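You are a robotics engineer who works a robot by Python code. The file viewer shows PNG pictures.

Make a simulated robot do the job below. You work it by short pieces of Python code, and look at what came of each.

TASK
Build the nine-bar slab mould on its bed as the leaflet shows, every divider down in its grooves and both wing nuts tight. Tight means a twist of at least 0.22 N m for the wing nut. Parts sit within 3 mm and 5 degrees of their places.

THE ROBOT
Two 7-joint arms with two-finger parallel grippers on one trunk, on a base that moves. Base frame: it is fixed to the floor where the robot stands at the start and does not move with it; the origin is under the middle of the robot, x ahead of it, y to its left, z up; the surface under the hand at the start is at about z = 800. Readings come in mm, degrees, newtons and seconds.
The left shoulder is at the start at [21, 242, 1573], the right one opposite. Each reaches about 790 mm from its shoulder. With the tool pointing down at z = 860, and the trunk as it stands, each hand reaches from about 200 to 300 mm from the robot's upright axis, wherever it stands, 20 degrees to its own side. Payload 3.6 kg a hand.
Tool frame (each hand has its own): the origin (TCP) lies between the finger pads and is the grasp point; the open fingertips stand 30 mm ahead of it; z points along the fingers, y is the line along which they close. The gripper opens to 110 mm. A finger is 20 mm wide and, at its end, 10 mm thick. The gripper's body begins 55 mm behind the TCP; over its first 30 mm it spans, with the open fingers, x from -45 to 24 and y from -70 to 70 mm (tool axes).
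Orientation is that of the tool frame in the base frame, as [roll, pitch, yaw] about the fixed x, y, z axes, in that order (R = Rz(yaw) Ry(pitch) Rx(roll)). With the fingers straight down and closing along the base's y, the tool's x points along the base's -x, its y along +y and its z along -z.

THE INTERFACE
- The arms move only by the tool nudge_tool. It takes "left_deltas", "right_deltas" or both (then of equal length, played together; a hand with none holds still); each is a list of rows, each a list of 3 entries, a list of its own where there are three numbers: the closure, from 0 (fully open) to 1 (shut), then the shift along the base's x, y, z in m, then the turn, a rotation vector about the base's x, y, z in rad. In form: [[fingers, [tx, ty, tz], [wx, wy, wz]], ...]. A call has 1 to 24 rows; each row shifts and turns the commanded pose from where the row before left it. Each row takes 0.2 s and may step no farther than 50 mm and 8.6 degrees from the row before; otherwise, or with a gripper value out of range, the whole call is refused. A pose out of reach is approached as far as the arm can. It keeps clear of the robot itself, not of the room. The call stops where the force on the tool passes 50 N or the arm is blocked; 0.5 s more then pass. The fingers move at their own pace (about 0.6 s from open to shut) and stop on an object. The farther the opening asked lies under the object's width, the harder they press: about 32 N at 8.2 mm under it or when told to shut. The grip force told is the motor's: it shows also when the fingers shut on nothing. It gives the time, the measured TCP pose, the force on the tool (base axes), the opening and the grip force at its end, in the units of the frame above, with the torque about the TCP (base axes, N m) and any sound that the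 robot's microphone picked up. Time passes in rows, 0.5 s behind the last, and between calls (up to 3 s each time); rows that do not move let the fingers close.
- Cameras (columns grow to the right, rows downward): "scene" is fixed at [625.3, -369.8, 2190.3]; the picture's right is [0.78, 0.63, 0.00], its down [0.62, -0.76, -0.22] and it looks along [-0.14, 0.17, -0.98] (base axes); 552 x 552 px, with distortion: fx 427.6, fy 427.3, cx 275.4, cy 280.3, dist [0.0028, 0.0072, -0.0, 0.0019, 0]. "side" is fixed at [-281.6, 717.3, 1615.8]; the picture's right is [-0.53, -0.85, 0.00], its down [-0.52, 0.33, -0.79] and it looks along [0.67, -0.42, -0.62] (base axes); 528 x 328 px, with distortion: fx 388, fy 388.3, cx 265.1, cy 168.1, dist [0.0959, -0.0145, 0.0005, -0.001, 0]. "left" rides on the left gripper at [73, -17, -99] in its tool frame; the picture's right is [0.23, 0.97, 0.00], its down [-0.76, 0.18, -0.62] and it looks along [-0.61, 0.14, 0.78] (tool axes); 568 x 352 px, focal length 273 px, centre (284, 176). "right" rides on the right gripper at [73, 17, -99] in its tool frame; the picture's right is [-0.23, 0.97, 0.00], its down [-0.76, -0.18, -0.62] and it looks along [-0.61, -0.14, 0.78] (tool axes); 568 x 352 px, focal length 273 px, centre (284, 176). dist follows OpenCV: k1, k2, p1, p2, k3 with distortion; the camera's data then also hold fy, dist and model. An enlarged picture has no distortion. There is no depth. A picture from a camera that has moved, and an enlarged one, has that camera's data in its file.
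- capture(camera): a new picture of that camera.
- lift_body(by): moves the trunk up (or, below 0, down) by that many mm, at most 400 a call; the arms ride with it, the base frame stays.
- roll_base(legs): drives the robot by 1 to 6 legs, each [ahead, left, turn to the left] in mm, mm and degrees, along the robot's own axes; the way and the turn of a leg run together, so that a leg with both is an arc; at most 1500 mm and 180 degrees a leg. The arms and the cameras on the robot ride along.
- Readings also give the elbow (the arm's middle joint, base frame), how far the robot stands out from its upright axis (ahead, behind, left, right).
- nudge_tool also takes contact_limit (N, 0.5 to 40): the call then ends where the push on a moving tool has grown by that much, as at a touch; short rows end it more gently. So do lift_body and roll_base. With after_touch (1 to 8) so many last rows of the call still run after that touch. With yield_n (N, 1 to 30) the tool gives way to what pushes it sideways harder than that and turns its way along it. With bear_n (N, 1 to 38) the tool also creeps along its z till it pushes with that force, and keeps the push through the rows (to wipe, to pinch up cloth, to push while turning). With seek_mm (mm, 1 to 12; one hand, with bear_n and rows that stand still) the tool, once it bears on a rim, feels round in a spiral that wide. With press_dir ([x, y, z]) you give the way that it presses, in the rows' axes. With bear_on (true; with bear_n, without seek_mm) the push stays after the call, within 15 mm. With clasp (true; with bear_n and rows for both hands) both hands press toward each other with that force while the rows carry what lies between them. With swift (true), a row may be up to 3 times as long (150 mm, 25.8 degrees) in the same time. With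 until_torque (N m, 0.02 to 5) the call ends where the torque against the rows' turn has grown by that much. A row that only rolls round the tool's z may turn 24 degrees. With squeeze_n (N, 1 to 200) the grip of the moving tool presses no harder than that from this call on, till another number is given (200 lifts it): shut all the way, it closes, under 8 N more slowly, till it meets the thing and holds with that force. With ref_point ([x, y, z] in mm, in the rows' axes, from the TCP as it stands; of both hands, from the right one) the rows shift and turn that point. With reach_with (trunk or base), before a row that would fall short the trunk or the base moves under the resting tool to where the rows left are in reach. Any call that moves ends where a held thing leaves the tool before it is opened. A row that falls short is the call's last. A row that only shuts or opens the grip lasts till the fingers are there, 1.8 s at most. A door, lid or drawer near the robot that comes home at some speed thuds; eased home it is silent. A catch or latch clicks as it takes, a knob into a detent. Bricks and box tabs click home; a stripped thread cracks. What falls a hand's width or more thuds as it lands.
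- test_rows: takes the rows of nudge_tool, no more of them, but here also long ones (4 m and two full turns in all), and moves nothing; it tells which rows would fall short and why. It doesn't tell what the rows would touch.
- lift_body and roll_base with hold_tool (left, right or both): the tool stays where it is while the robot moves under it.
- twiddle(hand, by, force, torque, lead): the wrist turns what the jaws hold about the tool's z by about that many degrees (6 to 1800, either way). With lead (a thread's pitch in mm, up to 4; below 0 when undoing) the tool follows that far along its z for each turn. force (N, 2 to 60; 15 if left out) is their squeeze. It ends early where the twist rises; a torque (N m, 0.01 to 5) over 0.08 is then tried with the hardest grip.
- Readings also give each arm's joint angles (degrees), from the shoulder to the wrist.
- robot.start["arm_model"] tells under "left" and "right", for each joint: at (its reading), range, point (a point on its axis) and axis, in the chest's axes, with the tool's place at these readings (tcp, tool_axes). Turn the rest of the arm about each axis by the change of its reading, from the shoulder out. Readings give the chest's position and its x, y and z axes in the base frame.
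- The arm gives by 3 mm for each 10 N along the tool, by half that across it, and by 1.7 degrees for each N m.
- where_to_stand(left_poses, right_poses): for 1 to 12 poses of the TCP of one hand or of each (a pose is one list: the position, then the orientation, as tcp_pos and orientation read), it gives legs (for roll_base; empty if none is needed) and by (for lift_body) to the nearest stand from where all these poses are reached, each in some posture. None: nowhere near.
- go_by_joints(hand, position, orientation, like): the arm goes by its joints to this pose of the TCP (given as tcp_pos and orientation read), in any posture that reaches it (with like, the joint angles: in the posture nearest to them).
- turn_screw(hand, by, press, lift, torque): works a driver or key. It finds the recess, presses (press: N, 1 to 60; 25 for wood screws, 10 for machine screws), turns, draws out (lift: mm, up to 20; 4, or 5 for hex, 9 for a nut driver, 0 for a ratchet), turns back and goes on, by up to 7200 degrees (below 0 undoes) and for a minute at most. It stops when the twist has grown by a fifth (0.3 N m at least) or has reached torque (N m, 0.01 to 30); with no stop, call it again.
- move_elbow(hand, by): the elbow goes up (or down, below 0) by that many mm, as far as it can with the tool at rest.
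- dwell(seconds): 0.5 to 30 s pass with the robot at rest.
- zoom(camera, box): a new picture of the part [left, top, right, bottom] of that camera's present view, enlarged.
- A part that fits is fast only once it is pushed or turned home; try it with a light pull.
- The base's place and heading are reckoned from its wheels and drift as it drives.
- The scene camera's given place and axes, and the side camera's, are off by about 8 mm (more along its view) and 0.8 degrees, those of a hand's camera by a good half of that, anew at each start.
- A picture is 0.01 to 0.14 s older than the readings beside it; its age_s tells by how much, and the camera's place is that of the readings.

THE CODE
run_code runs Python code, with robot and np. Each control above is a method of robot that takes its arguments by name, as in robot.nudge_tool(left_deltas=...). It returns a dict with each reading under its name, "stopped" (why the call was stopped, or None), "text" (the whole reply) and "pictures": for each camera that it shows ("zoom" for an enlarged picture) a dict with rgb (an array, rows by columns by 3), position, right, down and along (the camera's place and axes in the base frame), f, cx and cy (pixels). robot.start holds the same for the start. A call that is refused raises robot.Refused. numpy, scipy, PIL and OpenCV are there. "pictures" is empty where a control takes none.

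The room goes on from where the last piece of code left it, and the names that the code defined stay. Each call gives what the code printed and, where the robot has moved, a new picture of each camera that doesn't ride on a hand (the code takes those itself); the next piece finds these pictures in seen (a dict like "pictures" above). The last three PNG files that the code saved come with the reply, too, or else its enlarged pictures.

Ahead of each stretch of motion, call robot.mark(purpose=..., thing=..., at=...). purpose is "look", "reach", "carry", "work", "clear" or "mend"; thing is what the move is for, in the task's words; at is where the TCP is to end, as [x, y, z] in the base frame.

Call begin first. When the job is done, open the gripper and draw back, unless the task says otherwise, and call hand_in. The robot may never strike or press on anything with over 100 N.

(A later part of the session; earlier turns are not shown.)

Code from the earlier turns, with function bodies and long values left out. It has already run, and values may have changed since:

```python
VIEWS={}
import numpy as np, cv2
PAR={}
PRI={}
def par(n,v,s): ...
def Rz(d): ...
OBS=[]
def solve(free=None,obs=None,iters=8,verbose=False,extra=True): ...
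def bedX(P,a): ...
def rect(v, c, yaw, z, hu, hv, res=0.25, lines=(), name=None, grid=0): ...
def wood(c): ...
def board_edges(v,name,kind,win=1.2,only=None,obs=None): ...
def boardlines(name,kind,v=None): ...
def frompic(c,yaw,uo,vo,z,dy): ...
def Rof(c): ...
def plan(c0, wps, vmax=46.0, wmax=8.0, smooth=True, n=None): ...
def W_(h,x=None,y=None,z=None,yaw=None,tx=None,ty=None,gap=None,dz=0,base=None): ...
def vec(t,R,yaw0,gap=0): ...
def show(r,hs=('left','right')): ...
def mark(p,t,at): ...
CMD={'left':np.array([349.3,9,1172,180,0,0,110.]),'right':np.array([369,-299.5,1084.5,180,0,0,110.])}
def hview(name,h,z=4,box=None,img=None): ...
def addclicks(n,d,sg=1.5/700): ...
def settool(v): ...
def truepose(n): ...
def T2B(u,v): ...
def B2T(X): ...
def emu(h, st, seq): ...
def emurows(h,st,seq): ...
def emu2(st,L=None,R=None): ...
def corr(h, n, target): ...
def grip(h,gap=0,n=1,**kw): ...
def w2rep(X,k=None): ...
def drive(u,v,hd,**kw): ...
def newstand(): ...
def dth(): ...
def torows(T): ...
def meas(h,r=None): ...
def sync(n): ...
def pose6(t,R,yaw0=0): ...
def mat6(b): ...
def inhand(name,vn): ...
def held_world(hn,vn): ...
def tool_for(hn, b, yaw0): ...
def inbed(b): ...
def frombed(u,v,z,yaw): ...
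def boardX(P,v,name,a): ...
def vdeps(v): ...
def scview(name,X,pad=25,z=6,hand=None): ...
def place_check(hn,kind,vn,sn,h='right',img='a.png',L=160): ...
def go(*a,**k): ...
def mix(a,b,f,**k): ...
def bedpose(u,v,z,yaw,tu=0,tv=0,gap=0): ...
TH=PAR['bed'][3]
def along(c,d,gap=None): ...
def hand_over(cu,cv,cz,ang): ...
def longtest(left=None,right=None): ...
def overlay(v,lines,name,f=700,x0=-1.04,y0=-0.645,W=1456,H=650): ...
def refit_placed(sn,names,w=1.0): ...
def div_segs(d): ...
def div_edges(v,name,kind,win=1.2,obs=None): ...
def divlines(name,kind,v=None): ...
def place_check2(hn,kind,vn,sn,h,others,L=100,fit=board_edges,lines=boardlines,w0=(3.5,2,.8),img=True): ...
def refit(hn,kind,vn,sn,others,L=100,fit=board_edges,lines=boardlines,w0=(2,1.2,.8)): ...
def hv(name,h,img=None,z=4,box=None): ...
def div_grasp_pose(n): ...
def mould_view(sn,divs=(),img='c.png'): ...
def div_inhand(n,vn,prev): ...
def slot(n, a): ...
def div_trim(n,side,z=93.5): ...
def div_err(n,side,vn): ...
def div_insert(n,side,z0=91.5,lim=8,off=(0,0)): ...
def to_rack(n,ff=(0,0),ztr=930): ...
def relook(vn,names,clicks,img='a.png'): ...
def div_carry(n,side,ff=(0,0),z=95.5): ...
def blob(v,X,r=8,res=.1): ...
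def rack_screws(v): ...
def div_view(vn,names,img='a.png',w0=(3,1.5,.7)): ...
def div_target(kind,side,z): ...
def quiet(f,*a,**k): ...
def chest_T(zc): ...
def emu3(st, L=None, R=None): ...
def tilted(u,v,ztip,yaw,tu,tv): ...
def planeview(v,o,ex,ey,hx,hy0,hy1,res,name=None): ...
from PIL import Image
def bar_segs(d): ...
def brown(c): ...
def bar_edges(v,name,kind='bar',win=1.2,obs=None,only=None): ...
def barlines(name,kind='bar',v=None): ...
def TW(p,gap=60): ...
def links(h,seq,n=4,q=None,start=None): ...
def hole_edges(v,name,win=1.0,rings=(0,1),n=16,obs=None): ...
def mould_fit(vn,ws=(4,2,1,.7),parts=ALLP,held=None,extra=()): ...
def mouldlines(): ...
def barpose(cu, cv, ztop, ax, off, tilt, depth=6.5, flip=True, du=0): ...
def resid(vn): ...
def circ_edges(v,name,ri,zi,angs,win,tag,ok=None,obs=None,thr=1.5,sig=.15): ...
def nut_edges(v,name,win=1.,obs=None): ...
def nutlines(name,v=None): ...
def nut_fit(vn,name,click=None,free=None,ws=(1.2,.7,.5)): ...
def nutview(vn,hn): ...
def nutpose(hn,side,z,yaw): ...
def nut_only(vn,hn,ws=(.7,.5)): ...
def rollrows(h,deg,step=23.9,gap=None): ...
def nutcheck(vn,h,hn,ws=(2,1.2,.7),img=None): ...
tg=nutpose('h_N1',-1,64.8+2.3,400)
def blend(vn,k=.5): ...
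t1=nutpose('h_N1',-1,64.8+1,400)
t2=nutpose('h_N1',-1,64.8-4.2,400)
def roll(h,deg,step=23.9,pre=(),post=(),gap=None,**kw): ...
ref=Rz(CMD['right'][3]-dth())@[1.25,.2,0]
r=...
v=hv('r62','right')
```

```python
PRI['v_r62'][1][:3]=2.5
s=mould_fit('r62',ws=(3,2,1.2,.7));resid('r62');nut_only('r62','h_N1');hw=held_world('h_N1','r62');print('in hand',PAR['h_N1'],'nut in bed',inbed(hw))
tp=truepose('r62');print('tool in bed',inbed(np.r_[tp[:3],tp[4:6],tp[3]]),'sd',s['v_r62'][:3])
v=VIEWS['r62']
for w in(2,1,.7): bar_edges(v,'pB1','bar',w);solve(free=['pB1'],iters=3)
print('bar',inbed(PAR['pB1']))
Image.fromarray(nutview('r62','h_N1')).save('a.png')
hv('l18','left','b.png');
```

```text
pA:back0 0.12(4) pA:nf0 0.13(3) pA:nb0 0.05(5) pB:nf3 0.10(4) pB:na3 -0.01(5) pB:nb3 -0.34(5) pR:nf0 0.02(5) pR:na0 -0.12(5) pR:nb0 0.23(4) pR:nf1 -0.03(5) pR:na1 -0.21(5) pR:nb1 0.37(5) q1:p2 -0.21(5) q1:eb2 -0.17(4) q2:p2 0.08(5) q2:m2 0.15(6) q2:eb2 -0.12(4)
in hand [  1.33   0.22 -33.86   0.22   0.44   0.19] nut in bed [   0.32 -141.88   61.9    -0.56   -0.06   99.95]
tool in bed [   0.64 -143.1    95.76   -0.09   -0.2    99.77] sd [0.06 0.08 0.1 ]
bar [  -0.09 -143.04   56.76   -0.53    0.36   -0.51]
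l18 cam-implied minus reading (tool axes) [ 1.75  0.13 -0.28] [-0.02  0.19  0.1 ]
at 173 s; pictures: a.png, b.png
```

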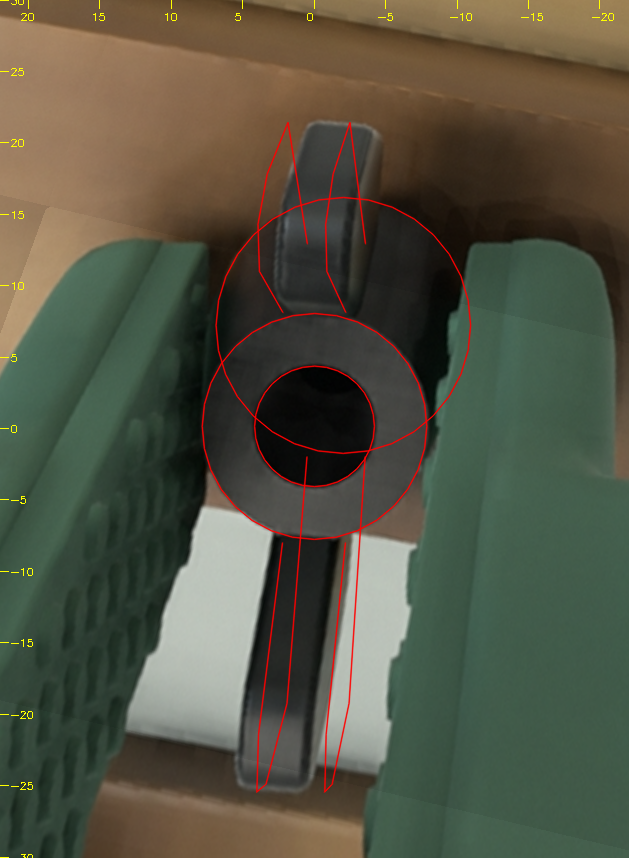

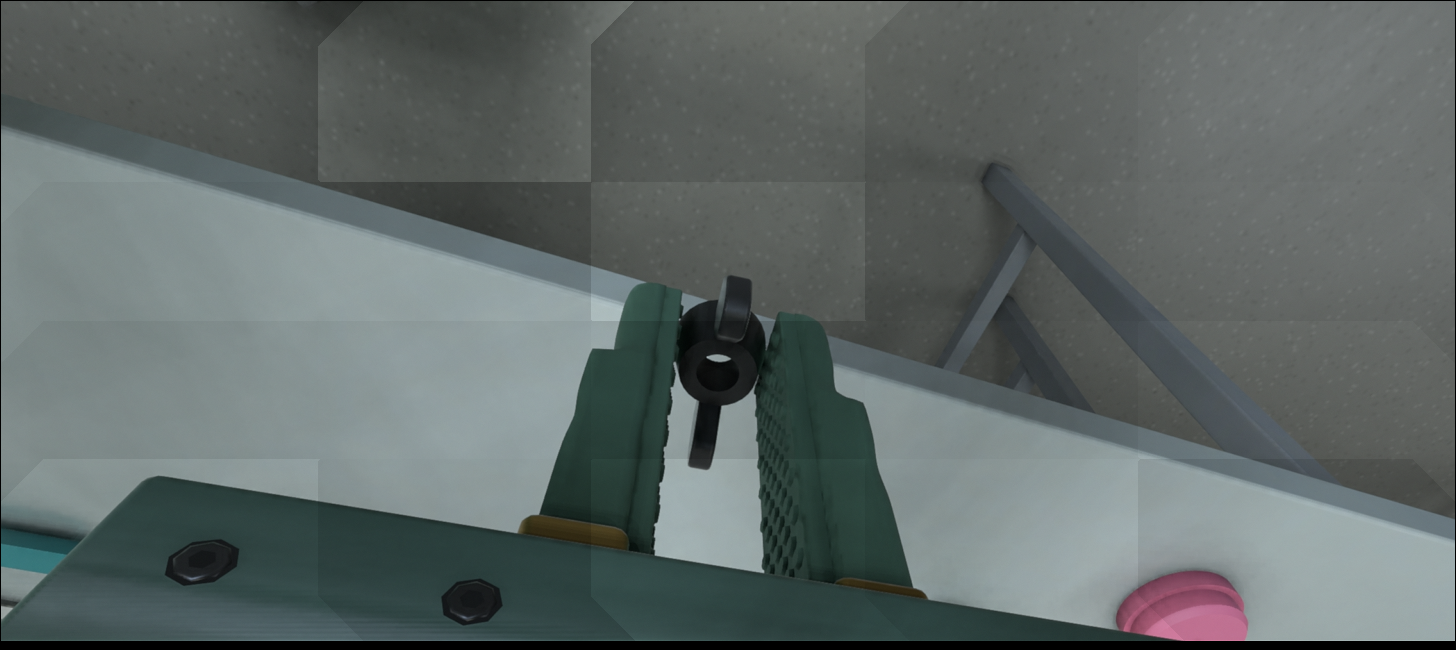

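```python
sync('r62')
r=robot.nudge_tool(right_deltas=[[1,[0,0,.0022],[0,0,0]]]);CMD['right'][2]+=2.2;show(r,('right',))
nutcheck('r63','right','h_N1')
Image.fromarray(nutview('r63','h_N1')).save('a.png')
```

```text
sync r62 [ 505.03 -574.64  910.72  107.71   -0.06   -0.21] moved by [ 0.86  0.17 -0.73 -0.26 -0.09 -0.2 ]
t 173.1 stopped: None {"right joints allow a turn about the tool's z of": [60.0, -340.0]}
  right [ 504.78 -576.53  910.1   107.7    -0.03   -0.22] cmd [ 505.03 -574.64  912.92  107.71   -0.06   -0.21] F [4.5, 0.3, -1.9] T [0.02, -0.09, -0.01] gap 18.7 grip 32.1 
     q [ 28.  21. 126. 109.  95. 137. 105.] elbow [512.6, -294.4, 1036.8]
r63 cam-implied minus reading (tool axes) [ 0.04 -0.76 -1.55] [-0.1   0.08  0.04]
in hand [  1.33   0.23 -33.86   0.2    0.47   0.19] nut in bed [   0.31 -141.88   61.92   -0.49   -0.06   99.95]
tool in bed [   0.65 -143.15   95.78    0.     -0.18   99.76] sd [0.06 0.08 0.1 ]
at 173 s; pictures: scene, side, a.png
```

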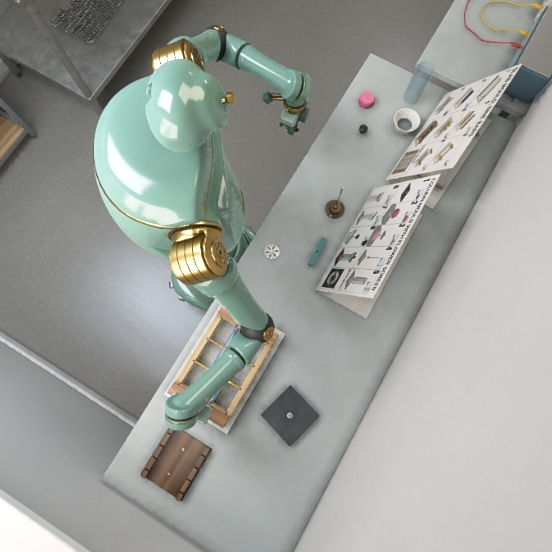

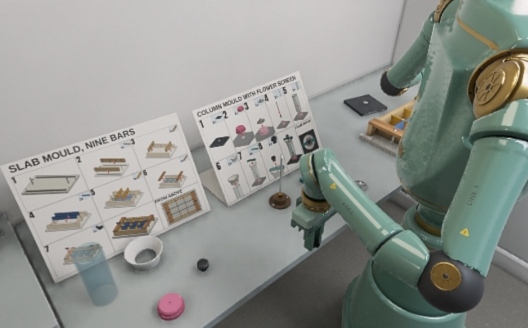

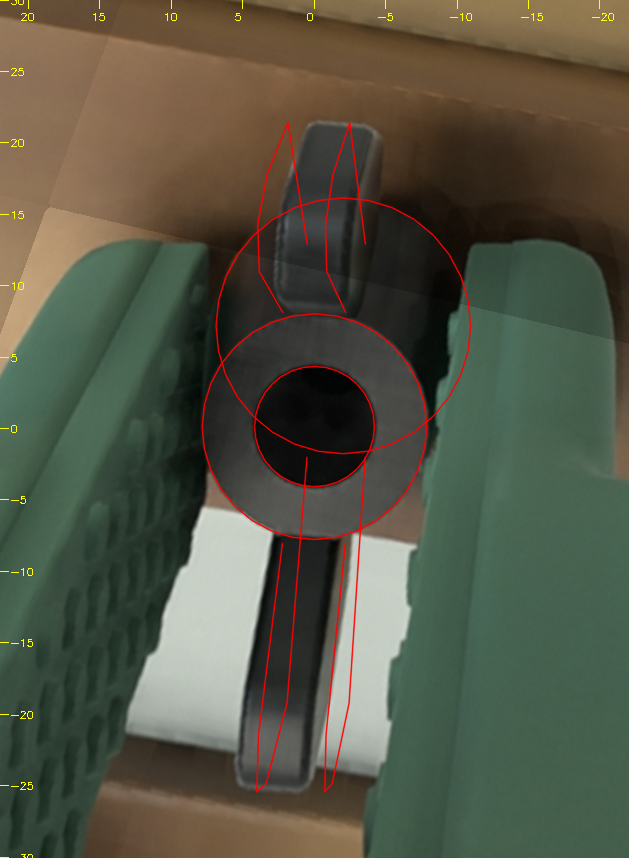

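```python
def cycle(h,back=180,fwd=180,shift=(0,0,0),dz=0,gap=52,hold=0,fstep=22.5,**kw):
    o=1-gap/110;g=1-hold/110;rows=[[o,[0,0,0],[0,0,0]]]
    sh=Rz(TH-dth())@np.array(shift,float)/1000
    if np.linalg.norm(sh)>0: rows.append([o,[float(x) for x in sh],[0,0,float(np.radians(8))]]);back-=8
    rows+=rollrows(h,back,23.9,gap)+[[g,[0,0,0],[0,0,0]]]
    if fwd: rows+=rollrows(h,-fwd,fstep+.01,hold)
    return roll(h,0,pre=rows,**kw) if False else run(h,rows,**kw)
def run(h,rows,**kw):
    r=robot.nudge_tool(**{h+'_deltas':rows},**kw)
    if r['stopped']: y0=CMD[h][3];CMD[h][:6]=meas(h,r)[:6]
    else: CMD[h][3]+=np.degrees(sum(x[2][2] for x in rows));CMD[h][:3]+=Rz(dth())@np.sum([x[1] for x in rows],0)*1000
    CMD[h][6]=110*(1-rows[-1][0]);show(r,(h,));return r
VN=[63]
def stud_nut(h,side,name,img='a.png'):
    # nut on the stud: its axis is known, so the picture gives its height
    VN[0]+=1;vn=h[0]+'%d'%VN[0];v=hv(vn,h);PRI['v_'+vn][1][:3]=2;s=mould_fit(vn,ws=(2.5,1.5,.7))
    tp=truepose(vn);tb=inbed(np.r_[tp[:3],tp[4:6],tp[3]])
    z0=PAR[name][2] if name in PAR else tp[2]-33.9
    S=bedX(PAR,[AX[side][0],AX[side][1],0])[0];par(name,[S[0],S[1],z0,0,0,tp[3]],[.1,.1,3,1e-6,1e-6,1e-6])
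    for w in(1.5,.7,.5): c=nut_edges(v,name,w);solve(free=[name],obs=[o for o in OBS if o['view'] is v],iters=4)
    nb=inbed(PAR[name]);print(vn,'tool',tb,'nut',nb[:3],c,'gap to bar %.2f'%(nb[2]-57),'tips over nut base %.1f'%(tb[2]-30-nb[2]))
    if img: rect(v,PAR[name],PAR[name][5],PAR[name][2]+13.2,32,32,.09,nutlines(name),img,5)
    return vn,tb,nb
AX={-1:(0.3,-141.95),1:(0,142.05)}
par('sN1',held_world('h_N1','r63'),[1]*6)
r=cycle('right',shift=(.3,.9,-1.0),until_torque=.25)
stud_nut('right',-1,'sN1');
```

```text
t 179.0 stopped: None {"right joints allow a turn about the tool's z of": [60.0, -340.0]}
  right [ 501.88 -574.23  909.3   107.7     0.79    0.15] cmd [ 505.2  -573.71  911.92  107.71   -0.06   -0.21] F [-0.5, 6.1, 0.0] T [0.13, 0.04, 0.03] gap 18.7 grip 31.8 
     q [ 31.  24. 128. 109.  93. 134. 104.] elbow [527.2, -292.3, 1049.1]
r64 cam-implied minus reading (tool axes) [ 0.6   1.21 -1.38] [ 0.12  0.01 -0.1 ]
r64 tool [   0.16 -140.07   94.67    0.82    0.18   99.9 ] nut [   0.31 -141.86   61.16] [54, 0, 11] gap to bar 4.16 tips over nut base 3.5
at 179 s; pictures: scene, side, a.png
```

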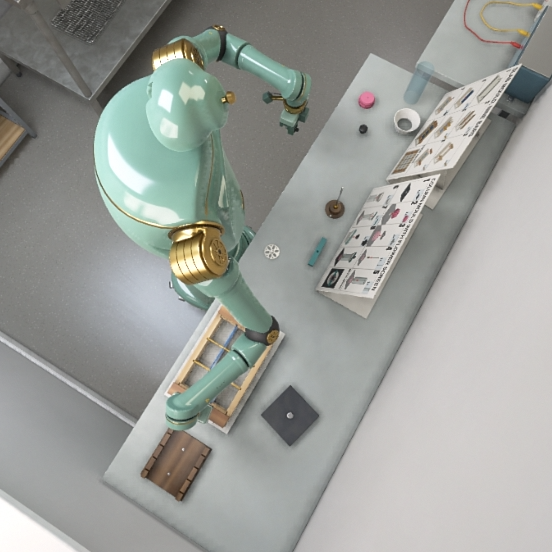

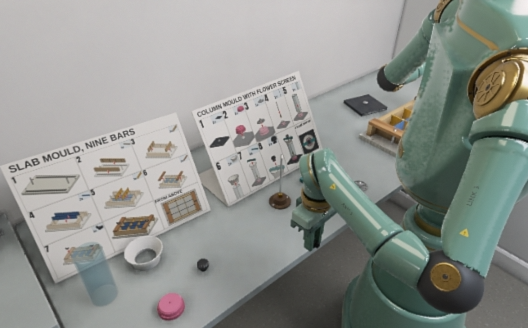

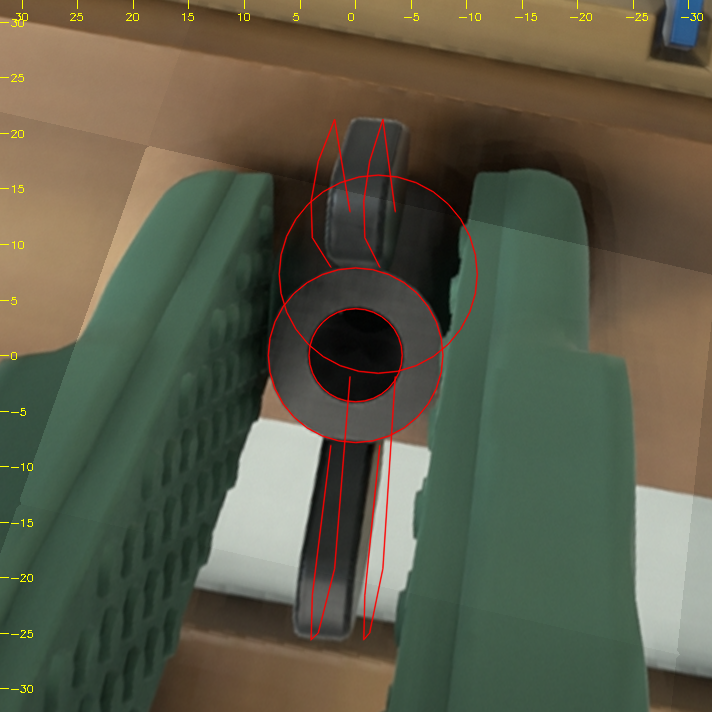

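```python
def rundown(h,side,name,sh0=(0,0),stop=1.25,nmax=5,tip=3.9):
    sh=np.array([sh0[0],sh0[1],-.4])
    for i in range(nmax):
        r=cycle(h,shift=sh,until_torque=.25)
        vn,tb,nb=stud_nut(h,side,name)
        F=np.array(r[h+'_force'])
        if r['stopped'] or nb[2]-57<stop or np.linalg.norm(F)>18: break
        # keep the tips about 4 mm over the nut's base; ease the sideways load
        Fb=Rz(dth()-TH)@F
        sh=np.r_[np.clip(Fb[:2]*.05,-.6,.6),np.clip(-.625+.5*(tip-(tb[2]-30-nb[2]))+.15*F[2],-1.3,0)]
        print('next shift',sh)
    return r
r=rundown('right',-1,'sN1',sh0=(0,.4))
```

```text
t 184.5 stopped: None {"right joints allow a turn about the tool's z of": [60.0, -340.0]}
  right [ 501.88 -574.33  909.4   108.1     0.51    0.06] cmd [ 505.15 -573.31  911.52  107.71   -0.06   -0.21] F [1.5, 4.9, 2.3] T [0.12, -0.02, 0.04] gap 18.7 grip 31.8 
     q [ 31.  24. 128. 109.  93. 134. 104.] elbow [528.2, -292.5, 1051.0]
r65 cam-implied minus reading (tool axes) [ 0.28  1.18 -1.85] [-0.07  0.04  0.14]
r65 tool [   0.2  -140.09   94.84    0.56    0.01  100.1 ] nut [   0.32 -141.88   60.54] [45, 0, 12] gap to bar 3.54 tips over nut base 4.3
next shift [ 0.11  0.23 -0.48]
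t 190.6 stopped: None {"right joints allow a turn about the tool's z of": [60.0, -340.0]}
  right [ 503.88 -574.53  908.8   107.6     0.45    0.25] cmd [ 505.22 -573.07  911.05  107.71   -0.06   -0.21] F [0.0, 3.4, 0.2] T [0.05, 0.01, 0.06] gap 18.7 grip 31.5 
     q [ 32.  24. 129. 109.  93. 132. 104.] elbow [533.2, -293.1, 1051.0]
r66 cam-implied minus reading (tool axes) [ 0.35  0.54 -1.01] [0.01 0.15 0.03]
r66 tool [   0.32 -140.83   93.72    0.57    0.26   99.66] nut [   0.33 -141.9    59.85] [45, 4, 11] gap to bar 2.85 tips over nut base 3.9
next shift [ 0.02  0.17 -0.58]
t 196.2 stopped: None {"right joints allow a turn about the tool's z of": [60.0, -340.0]}
  right [ 503.98 -574.63  908.9   107.6     0.35    0.22] cmd [ 505.22 -572.9   910.47  107.71   -0.06   -0.21] F [0.4, 2.0, -0.8] T [0.07, -0.01, 0.02] gap 18.6 grip 32.0 
     q [ 32.  24. 129. 109.  94. 132. 104.] elbow [533.6, -297.5, 1053.5]
r67 cam-implied minus reading (tool axes) [ 1.12 -0.96 -0.35] [-0.06 -0.04 -0.17]
r67 tool [   0.46 -140.82   93.84    0.38    0.17   99.88] nut [   0.35 -141.9    59.23] [41, 7, 11] gap to bar 2.23 tips over nut base 4.6
next shift [ 0.03  0.1  -1.1 ]
t 201.3 stopped: None {"right joints allow a turn about the tool's z of": [60.0, -340.0]}
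  right [ 503.98 -573.43  907.5   107.7     0.48    0.15] cmd [ 505.24 -572.8   909.37  107.71   -0.06   -0.21] F [1.4, 4.6, -0.4] T [0.07, -0.06, 0.03] gap 18.6 grip 30.6 
     q [ 32.  24. 129. 109.  94. 131. 104.] elbow [537.3, -295.4, 1051.5]
r68 cam-implied minus reading (tool axes) [-1.   -0.76 -0.52] [-0.03  0.04 -0.17]
r68 tool [   0.41 -140.91   92.41    0.54    0.14   99.94] nut [   0.32 -141.9    58.62] [39, 5, 11] gap to bar 1.62 tips over nut base 3.8
next shift [ 0.1   0.22 -0.63]
t 206.8 stopped: None {"right joints allow a turn about the tool's z of": [60.0, -340.0]}
  right [ 503.88 -573.13  907.1   107.8     0.19    0.06] cmd [ 505.31 -572.57  908.74  107.71   -0.06   -0.21] F [2.5, 1.6, 2.0] T [0.01, -0.04, 0.04] gap 18.4 grip 32.3 
     q [ 33.  24. 129. 109.  94. 130. 105.] elbow [531.7, -293.6, 1053.1]
r69 cam-implied minus reading (tool axes) [-0.47 -0.13  0.03] [-0.01 -0.02 -0.13]
r69 tool [   0.26 -140.55   92.03    0.21    0.11  100.01] nut [   0.33 -141.9    57.97] [38, 16, 8] gap to bar 0.97 tips over nut base 4.1
at 207 s; pictures: scene, side, a.png
```

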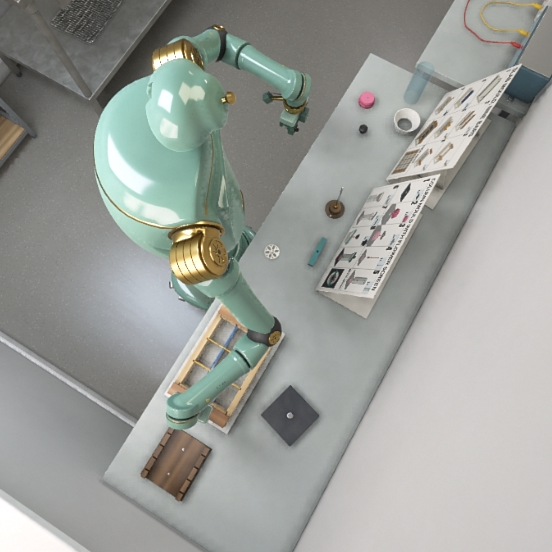

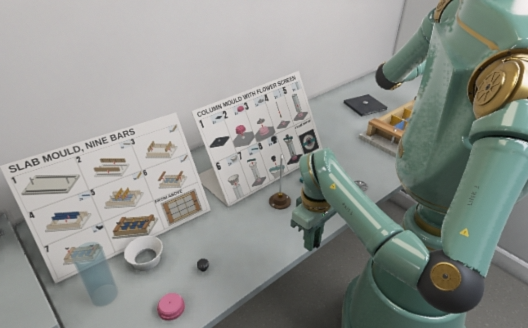

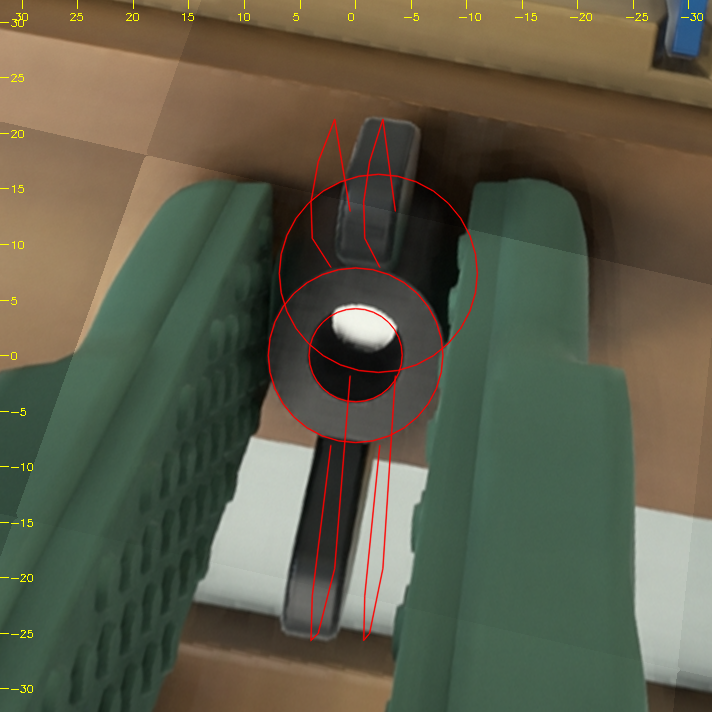

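```python
r=cycle('right',fwd=0,shift=(.1,.1,-.55))
r=run('right',rollrows('right',-180,15.01,0),until_torque=.25)
stud_nut('right',-1,'sN1');
```

```text
t 210.2 stopped: None {"right joints allow a turn about the tool's z of": [240.0, -160.0]}
  right [ 504.08 -573.53  907.    288.1    -0.1    -0.03] cmd [ 505.4  -572.45  908.19  287.71   -0.06   -0.21] F [0.8, 1.5, 0.3] T [0.06, -0.12, -0.02] gap 18.4 grip 31.6 
     q [ 22.  17. 123. 109.  97. 143. -73.] elbow [483.6, -296.3, 1021.2]
t 212.1 stopped: stopped in row 7 (right hand): the torque grew by the amount asked; the commanded pose is now the measured one {"right joints allow a turn about the tool's z of": [160.0, -240.0], 'stopped in row 7 (right hand)': 'the torque grew by the amount asked; the commanded pose is now the measured one'}
  right [ 503.38 -574.43  907.    205.7    -0.18    0.14] cmd [ 503.38 -574.43  907.    205.7    -0.18    0.14] F [-0.7, 0.0, 0.4] T [0.07, 0.03, -0.07] gap 18.2 grip 32.4 
     q [ 28.  21. 127. 109.  96. 135.   8.] elbow [515.0, -292.1, 1037.3]
r70 cam-implied minus reading (tool axes) [ 1.16  0.07 -0.49] [ 0.07  0.08 -0.07]
r70 tool [  -1.56 -142.61   91.32   -0.16    0.24  197.89] nut [   0.23 -142.24   56.98] [41, 18, 0] gap to bar -0.02 tips over nut base 4.3
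at 212 s; pictures: scene, side, a.png
```

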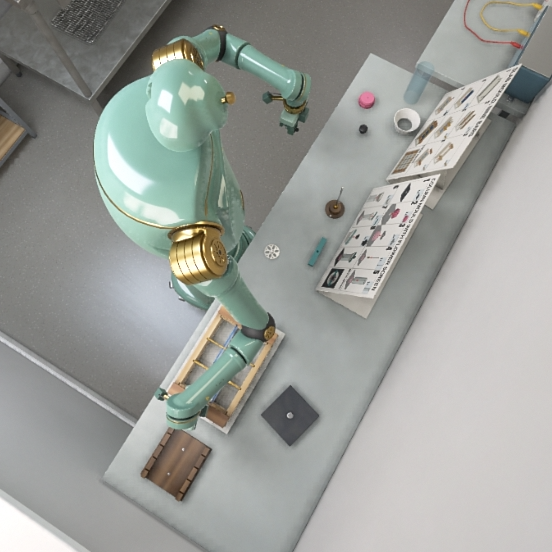

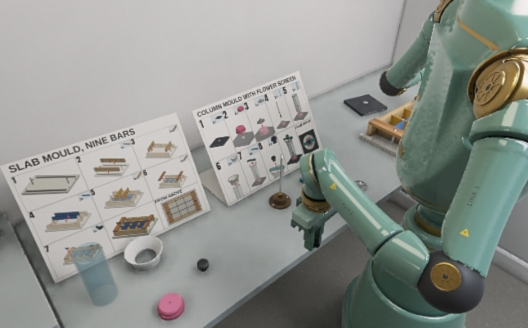

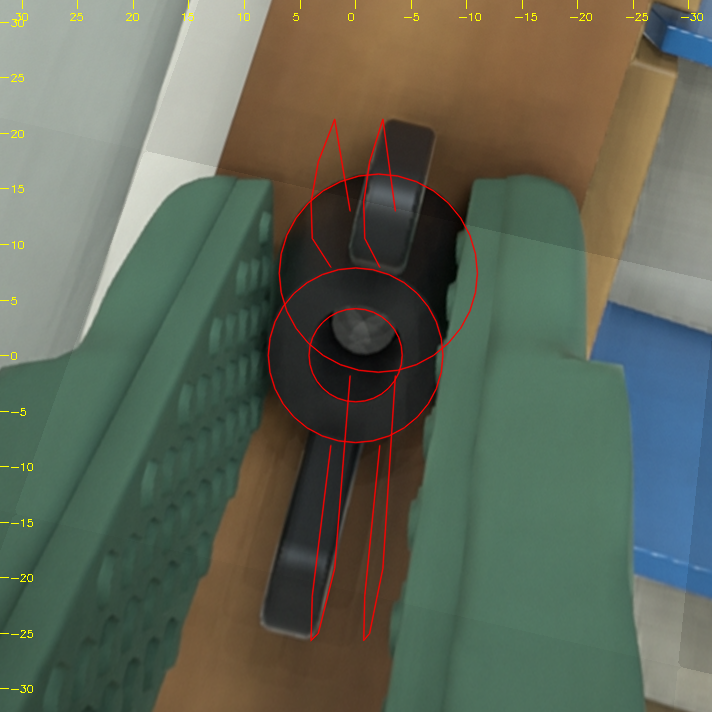

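```python
def still(h,n=3): return [[1-CMD[h][6]/110,[0,0,0],[0,0,0]]]*n
r=run('right',rollrows('right',-5,2.51,0))
print(r['right_torque'],r['right_force'],[k for k in r if 'sound' in k or 'heard' in k]);print(r['text'][-300:])
```

```text
t 212.8 stopped: None {"right joints allow a turn about the tool's z of": [160.0, -250.0]}
  right [ 503.38 -574.33  907.    201.3    -0.2     0.24] cmd [ 503.38 -574.43  907.    200.7    -0.18    0.14] F [-1.2, 0.0, 1.4] T [-0.03, 0.08, 0.35] gap 18.2 grip 31.9 
     q [ 29.  21. 127. 109.  96. 135.  12.] elbow [517.1, -293.6, 1037.7]
[-0.03, 0.08, 0.35] [-1.2, 0.0, 1.4] []
bout the tool's z of: [160.0, -250.0]
trunk travel left (down, up): [-416.0, 347.0]
robot x, y, heading: [138.8, -138.1, 46.4]
stands out: [395.0, 310.0, 548.0, 624.0]
chest position: [156.4, -123.7, 1303.0]
chest axes: [[0.6859, 0.7249, -0.0638], [-0.7264, 0.6873, -0.0001], [0.0438, 0.0464, 0.998]]
at 213 s; pictures: scene, side
```

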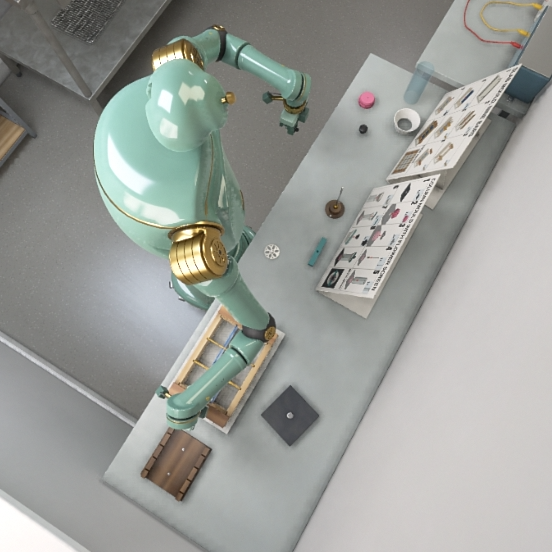

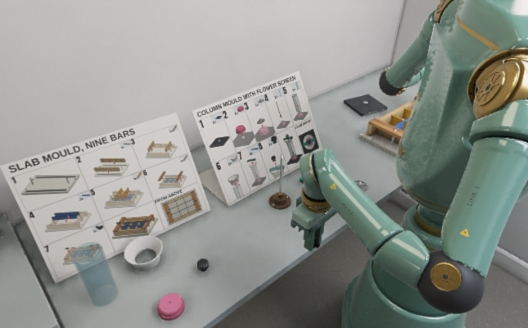

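```python
stud_nut('right',-1,'sN1','a.png')
def wing_angle(vn,name):
    v=VIEWS[vn];c=PAR[name];im=rect(v,c,TH,c[2]+19,30,30,.1).astype(float)
    return im
Image.fromarray(np.hstack([rect(VIEWS[n],PAR['sN1'],TH,PAR['sN1'][2]+20,32,32,.1,(),None,5) for n in('r70','r71')])).save('b.png')
v=VIEWS['r71'];overlay(v,mouldlines()+barlines('pB1'),'c.png')
```

```text
r71 cam-implied minus reading (tool axes) [ 0.57 -0.7  -0.62] [ 0.02  0.02 -0.13]
r71 tool [  -1.5  -142.44   91.28   -0.15    0.35  193.52] nut [   0.23 -142.23   57.01] [39, 18, 3] gap to bar 0.01 tips over nut base 4.3
at 213 s; pictures: a.png, b.png, c.png
```

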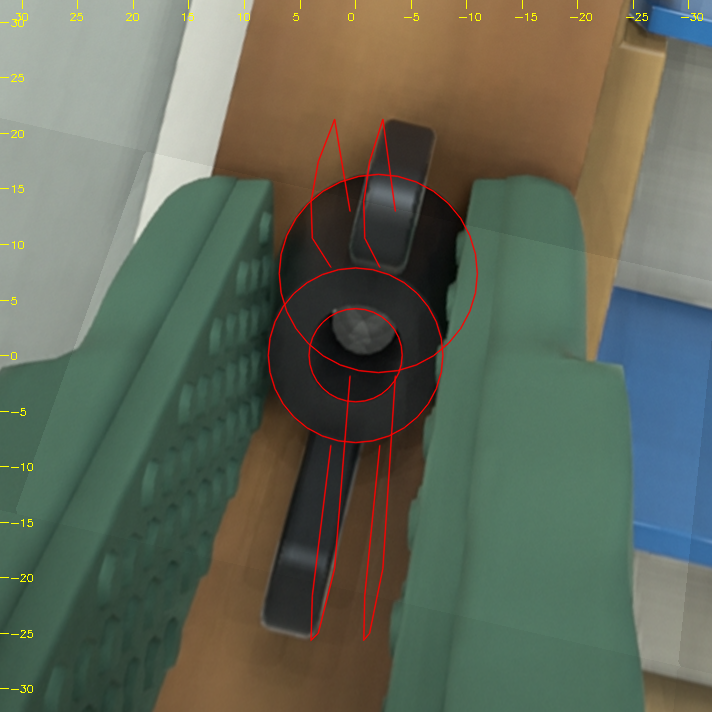

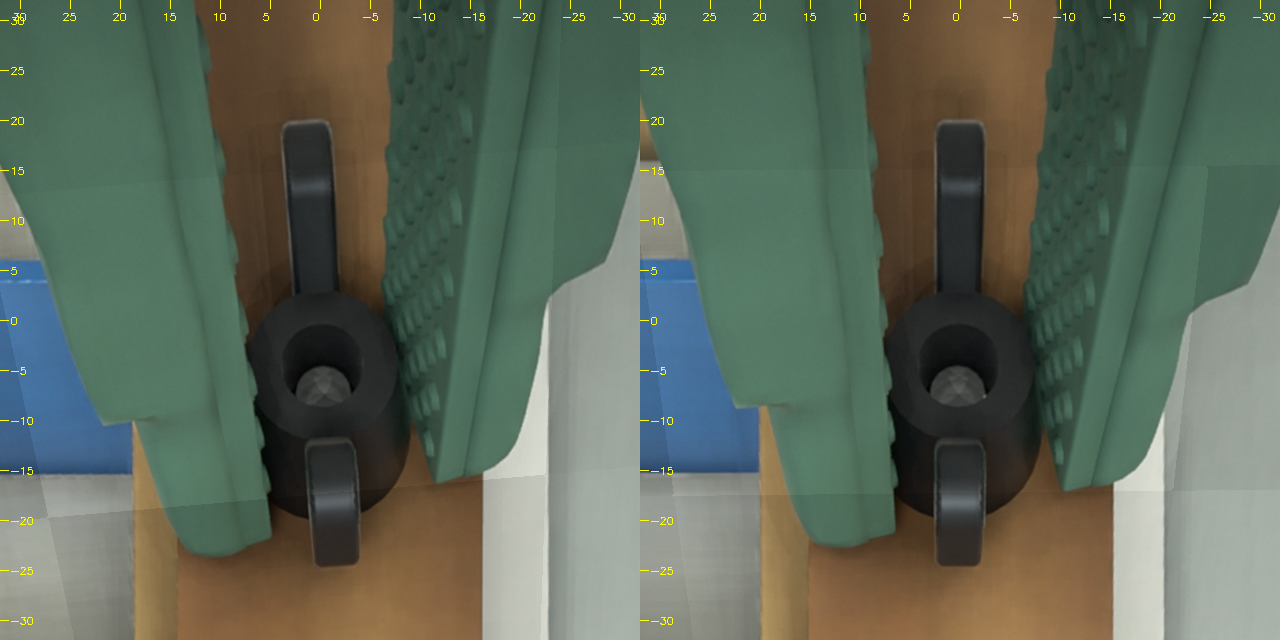

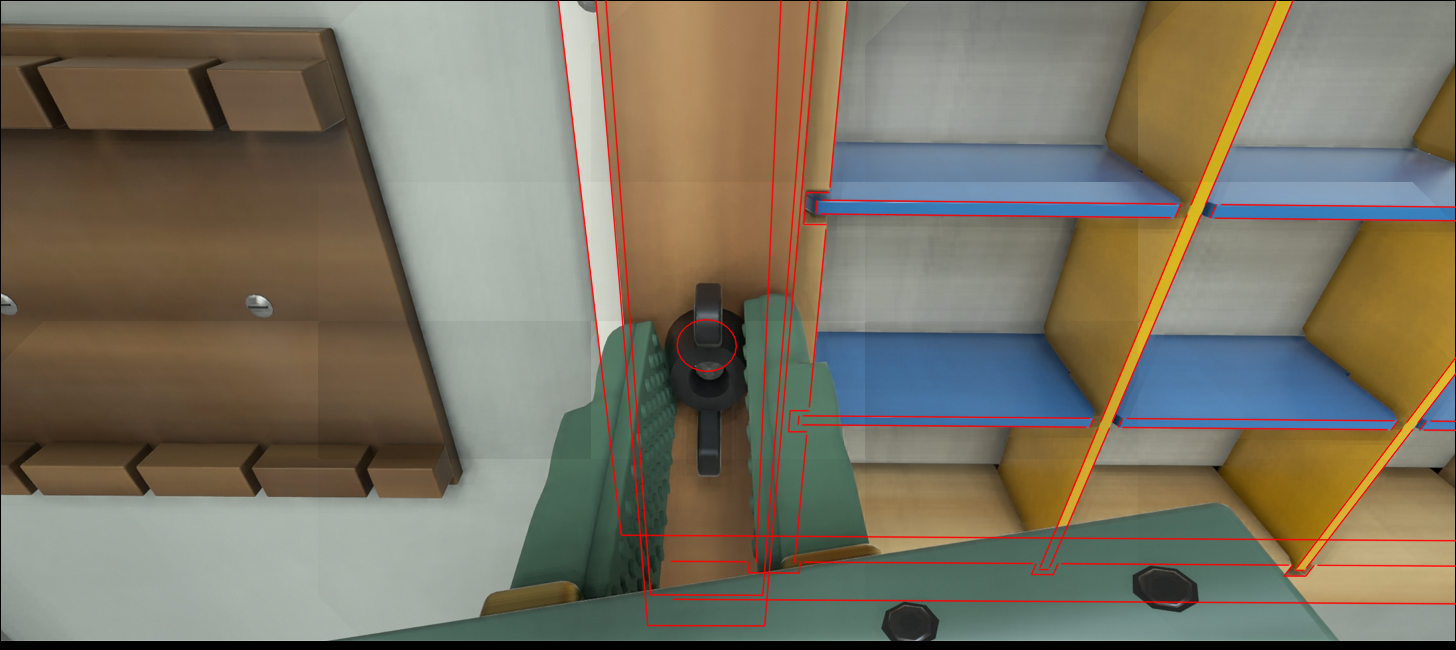

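```python
r=run('right',rollrows('right',-3,1.51,0))
print(r['right_torque'],r['right_force'])
stud_nut('right',-1,'sN1',None)
Image.fromarray(np.hstack([rect(VIEWS[n],PAR['sN1'],TH,PAR['sN1'][2]+20,32,32,.1,(),None,5) for n in('r71','r72')])).save('b.png')
```

```text
t 214.1 stopped: None {"right joints allow a turn about the tool's z of": [150.0, -250.0]}
  right [ 503.38 -574.23  907.    198.1     0.13   -0.06] cmd [ 503.38 -574.43  907.    197.7    -0.18    0.14] F [-0.5, -0.6, -3.9] T [-0.16, -0.01, 0.25] gap 18.3 grip 32.0 
     q [ 29.  22. 127. 109.  95. 135.  15.] elbow [518.4, -291.3, 1039.0]
[-0.16, -0.01, 0.25] [-0.5, -0.6, -3.9]
r72 cam-implied minus reading (tool axes) [ 0.57 -0.93 -0.56] [0.04 0.04 0.08]
r72 tool [  -1.63 -142.3    91.31    0.13    0.02  190.21] nut [   0.19 -142.23   56.96] [41, 21, 5] gap to bar -0.04 tips over nut base 4.4
at 214 s; pictures: scene, side, b.png
```

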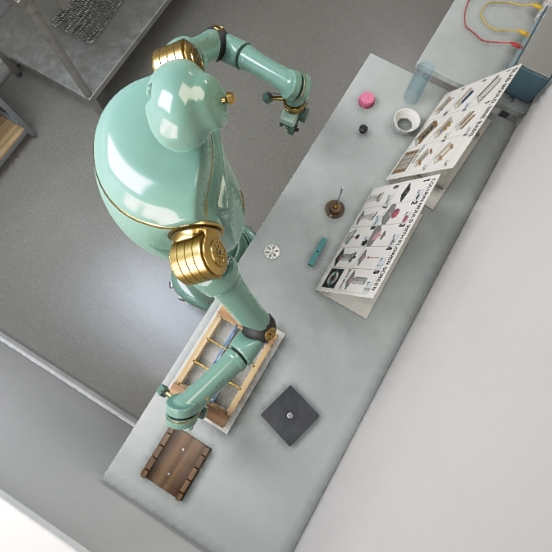

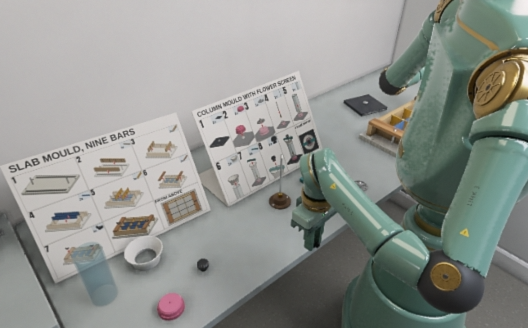

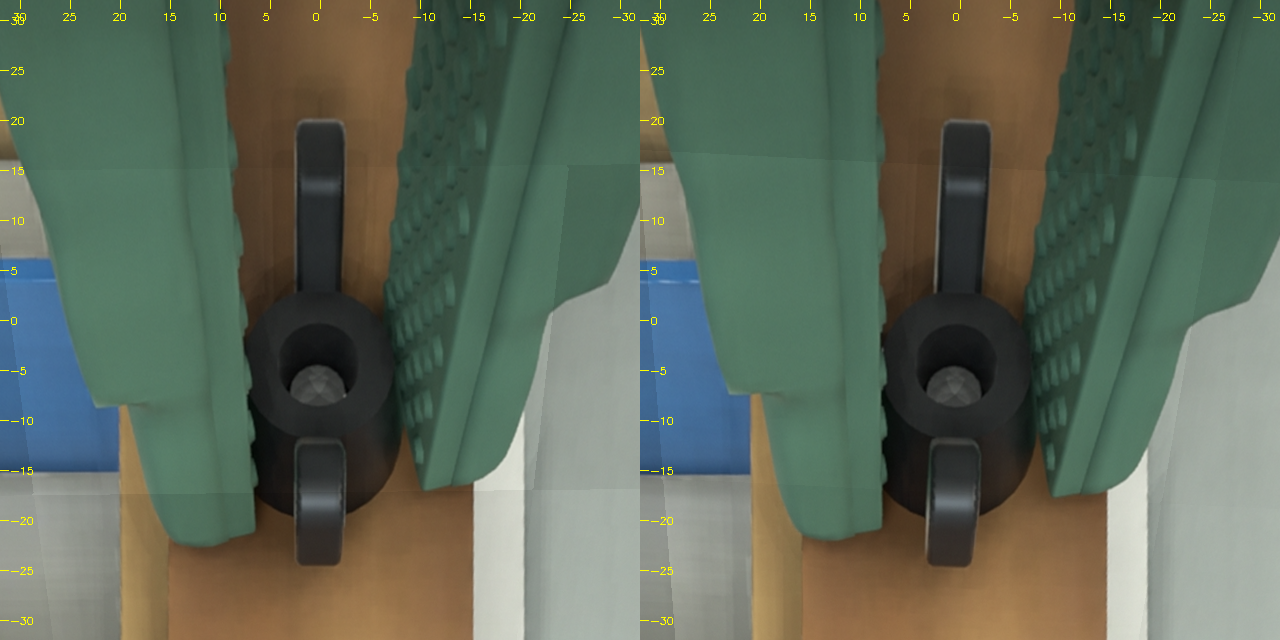

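```python
r=robot.dwell(seconds=1);show(r,('right',));print({k:r[k] for k in r if 'right' in k and('force' in k or 'torque' in k)})
stud_nut('right',-1,'sN1',None)
Image.fromarray(np.hstack([rect(VIEWS[n],PAR['sN1'],TH,PAR['sN1'][2]+20,32,32,.1,(),None,5) for n in('r72','r73')])).save('b.png')
```

```text
t 215.1 stopped: None 
  right [ 503.38 -574.23  907.    197.9     0.19    0.06] cmd [ 503.38 -574.43  907.    197.7    -0.18    0.14] F [-1.4, 0.7, -5.2] T [0.01, 0.05, 0.19] gap 18.3 grip 31.9 
     q [ 29.  22. 127. 109.  95. 135.  15.] elbow [518.4, -291.3, 1039.0]
{'right_force': [-1.4, 0.7, -5.2], 'right_mean force': [-1.23, 0.17, -3.53], 'right_torque': [0.01, 0.05, 0.19], 'right_grasp_force': 31.9}
r73 cam-implied minus reading (tool axes) [ 0.52 -0.94 -0.62] [ 0.09 -0.04  0.01]
r73 tool [  -1.59 -142.32   91.33    0.19    0.07  190.07] nut [   0.19 -142.22   56.97] [41, 21, 3] gap to bar -0.03 tips over nut base 4.4
at 215 s; pictures: scene, side, b.png
```

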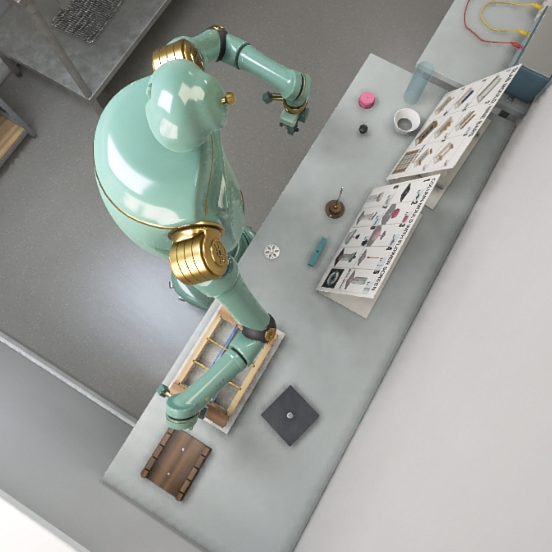

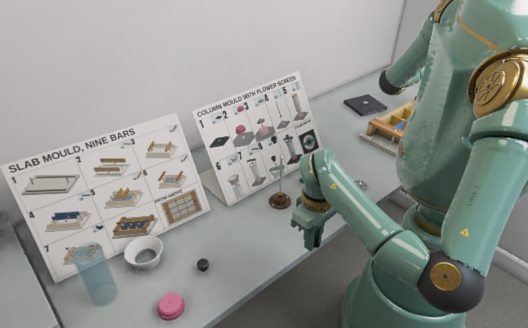

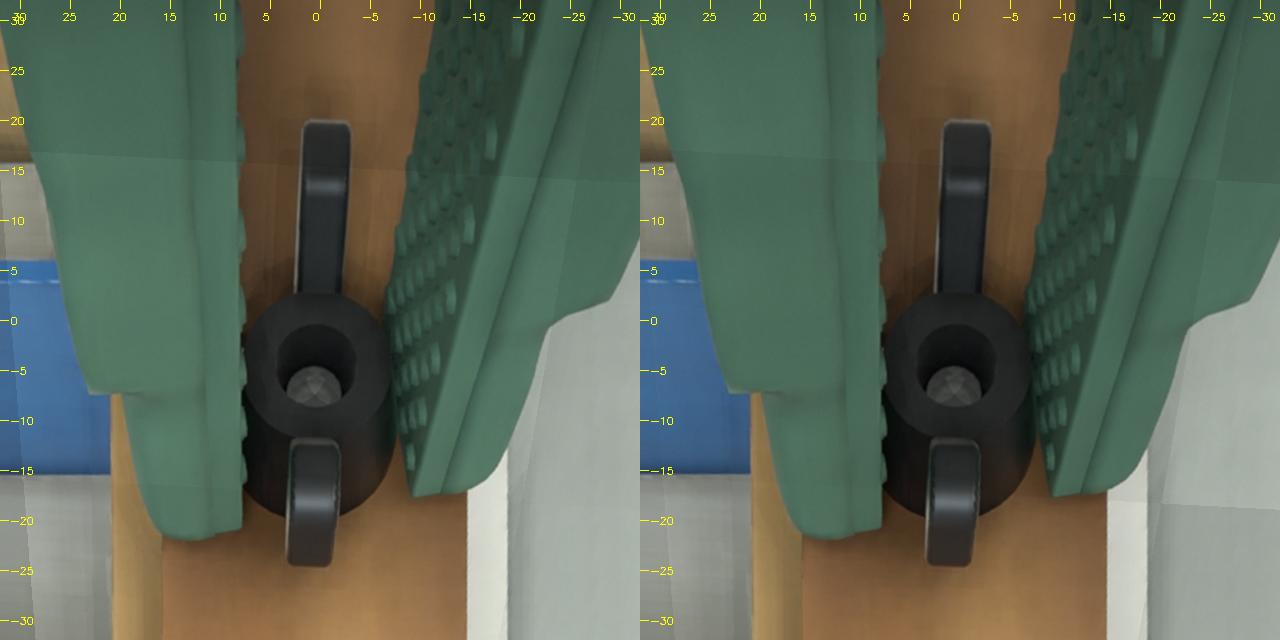

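```python
o=1-30/110
r=run('right',[[o,[0,0,0],[0,0,0]]]+rollrows('right',-41,21,30)+[[1,[0,0,0],[0,0,0]]])
r=run('right',rollrows('right',-36,2.01,0),until_torque=.45)
print(r['text'][:400])
stud_nut('right',-1,'sN1',None)
Image.fromarray(np.hstack([rect(VIEWS[n],PAR['sN1'],TH,PAR['sN1'][2]+20,32,32,.1,(),None,5) for n in('r73','r74')])).save('b.png')
v=VIEWS['r74'];overlay(v,mouldlines()+barlines('pB1'),'c.png')
```

```text
t 217.3 stopped: None {"right joints allow a turn about the tool's z of": [110.0, -290.0]}
  right [ 503.98 -575.03  907.5   156.8    -0.13   -0.05] cmd [ 503.38 -574.43  907.    156.7    -0.18    0.14] F [-1.0, -0.2, 0.5] T [-0.03, -0.03, 0.07] gap 17.3 grip 32.3 
     q [ 32.  24. 128. 109.  94. 132.  56.] elbow [530.2, -290.1, 1050.4]
t 221.8 stopped: stopped in row 9 (right hand): the torque grew by the amount asked; the commanded pose is now the measured one {"right joints allow a turn about the tool's z of": [100.0, -310.0], 'stopped in row 9 (right hand)': 'the torque grew by the amount asked; the commanded pose is now the measured one'}
  right [ 503.88 -575.03  907.7   141.9    -0.17    0.26] cmd [ 503.88 -575.03  907.7   141.9    -0.17    0.26] F [0.6, 0.4, 1.1] T [0.02, 0.0, -0.03] gap 17.8 grip 32.0 
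     q [ 32.  24. 128. 109.  94. 132.  71.] elbow [531.0, -290.7, 1048.5]
clock: 221.8
left_tcp_pos: [178.1, 296.2, 945.9]
left_orientation: [179.7, -0.1, -167.5]
left_force: [-0.3, 0.2, -0.3]
left_torque: [-0.01, -0.04, -0.02]
left_finger_gap: 18.5
left_grasp_force: 31.8
left_joint angles: [22.4, 50.4, -37.2, 121.9, 94.7, -123.6, 56.9]
left_elbow: [-114.3, 284.2, 1105.4]
right_tcp_pos: [503.4, -576.6, 907.7]
right_orientation: [-179.7, -0.1, 141.9]
right_force: [0.6, 0
r74 cam-implied minus reading (tool axes) [-0.78  0.99 -0.97] [-0.01 -0.   -0.01]
r74 tool [  -0.1  -141.22   93.22   -0.16    0.2   133.99] nut [   0.22 -142.03   57.26] [39, 12, 12] gap to bar 0.26 tips over nut base 6.0
at 222 s; pictures: scene, side, b.png, c.png
```

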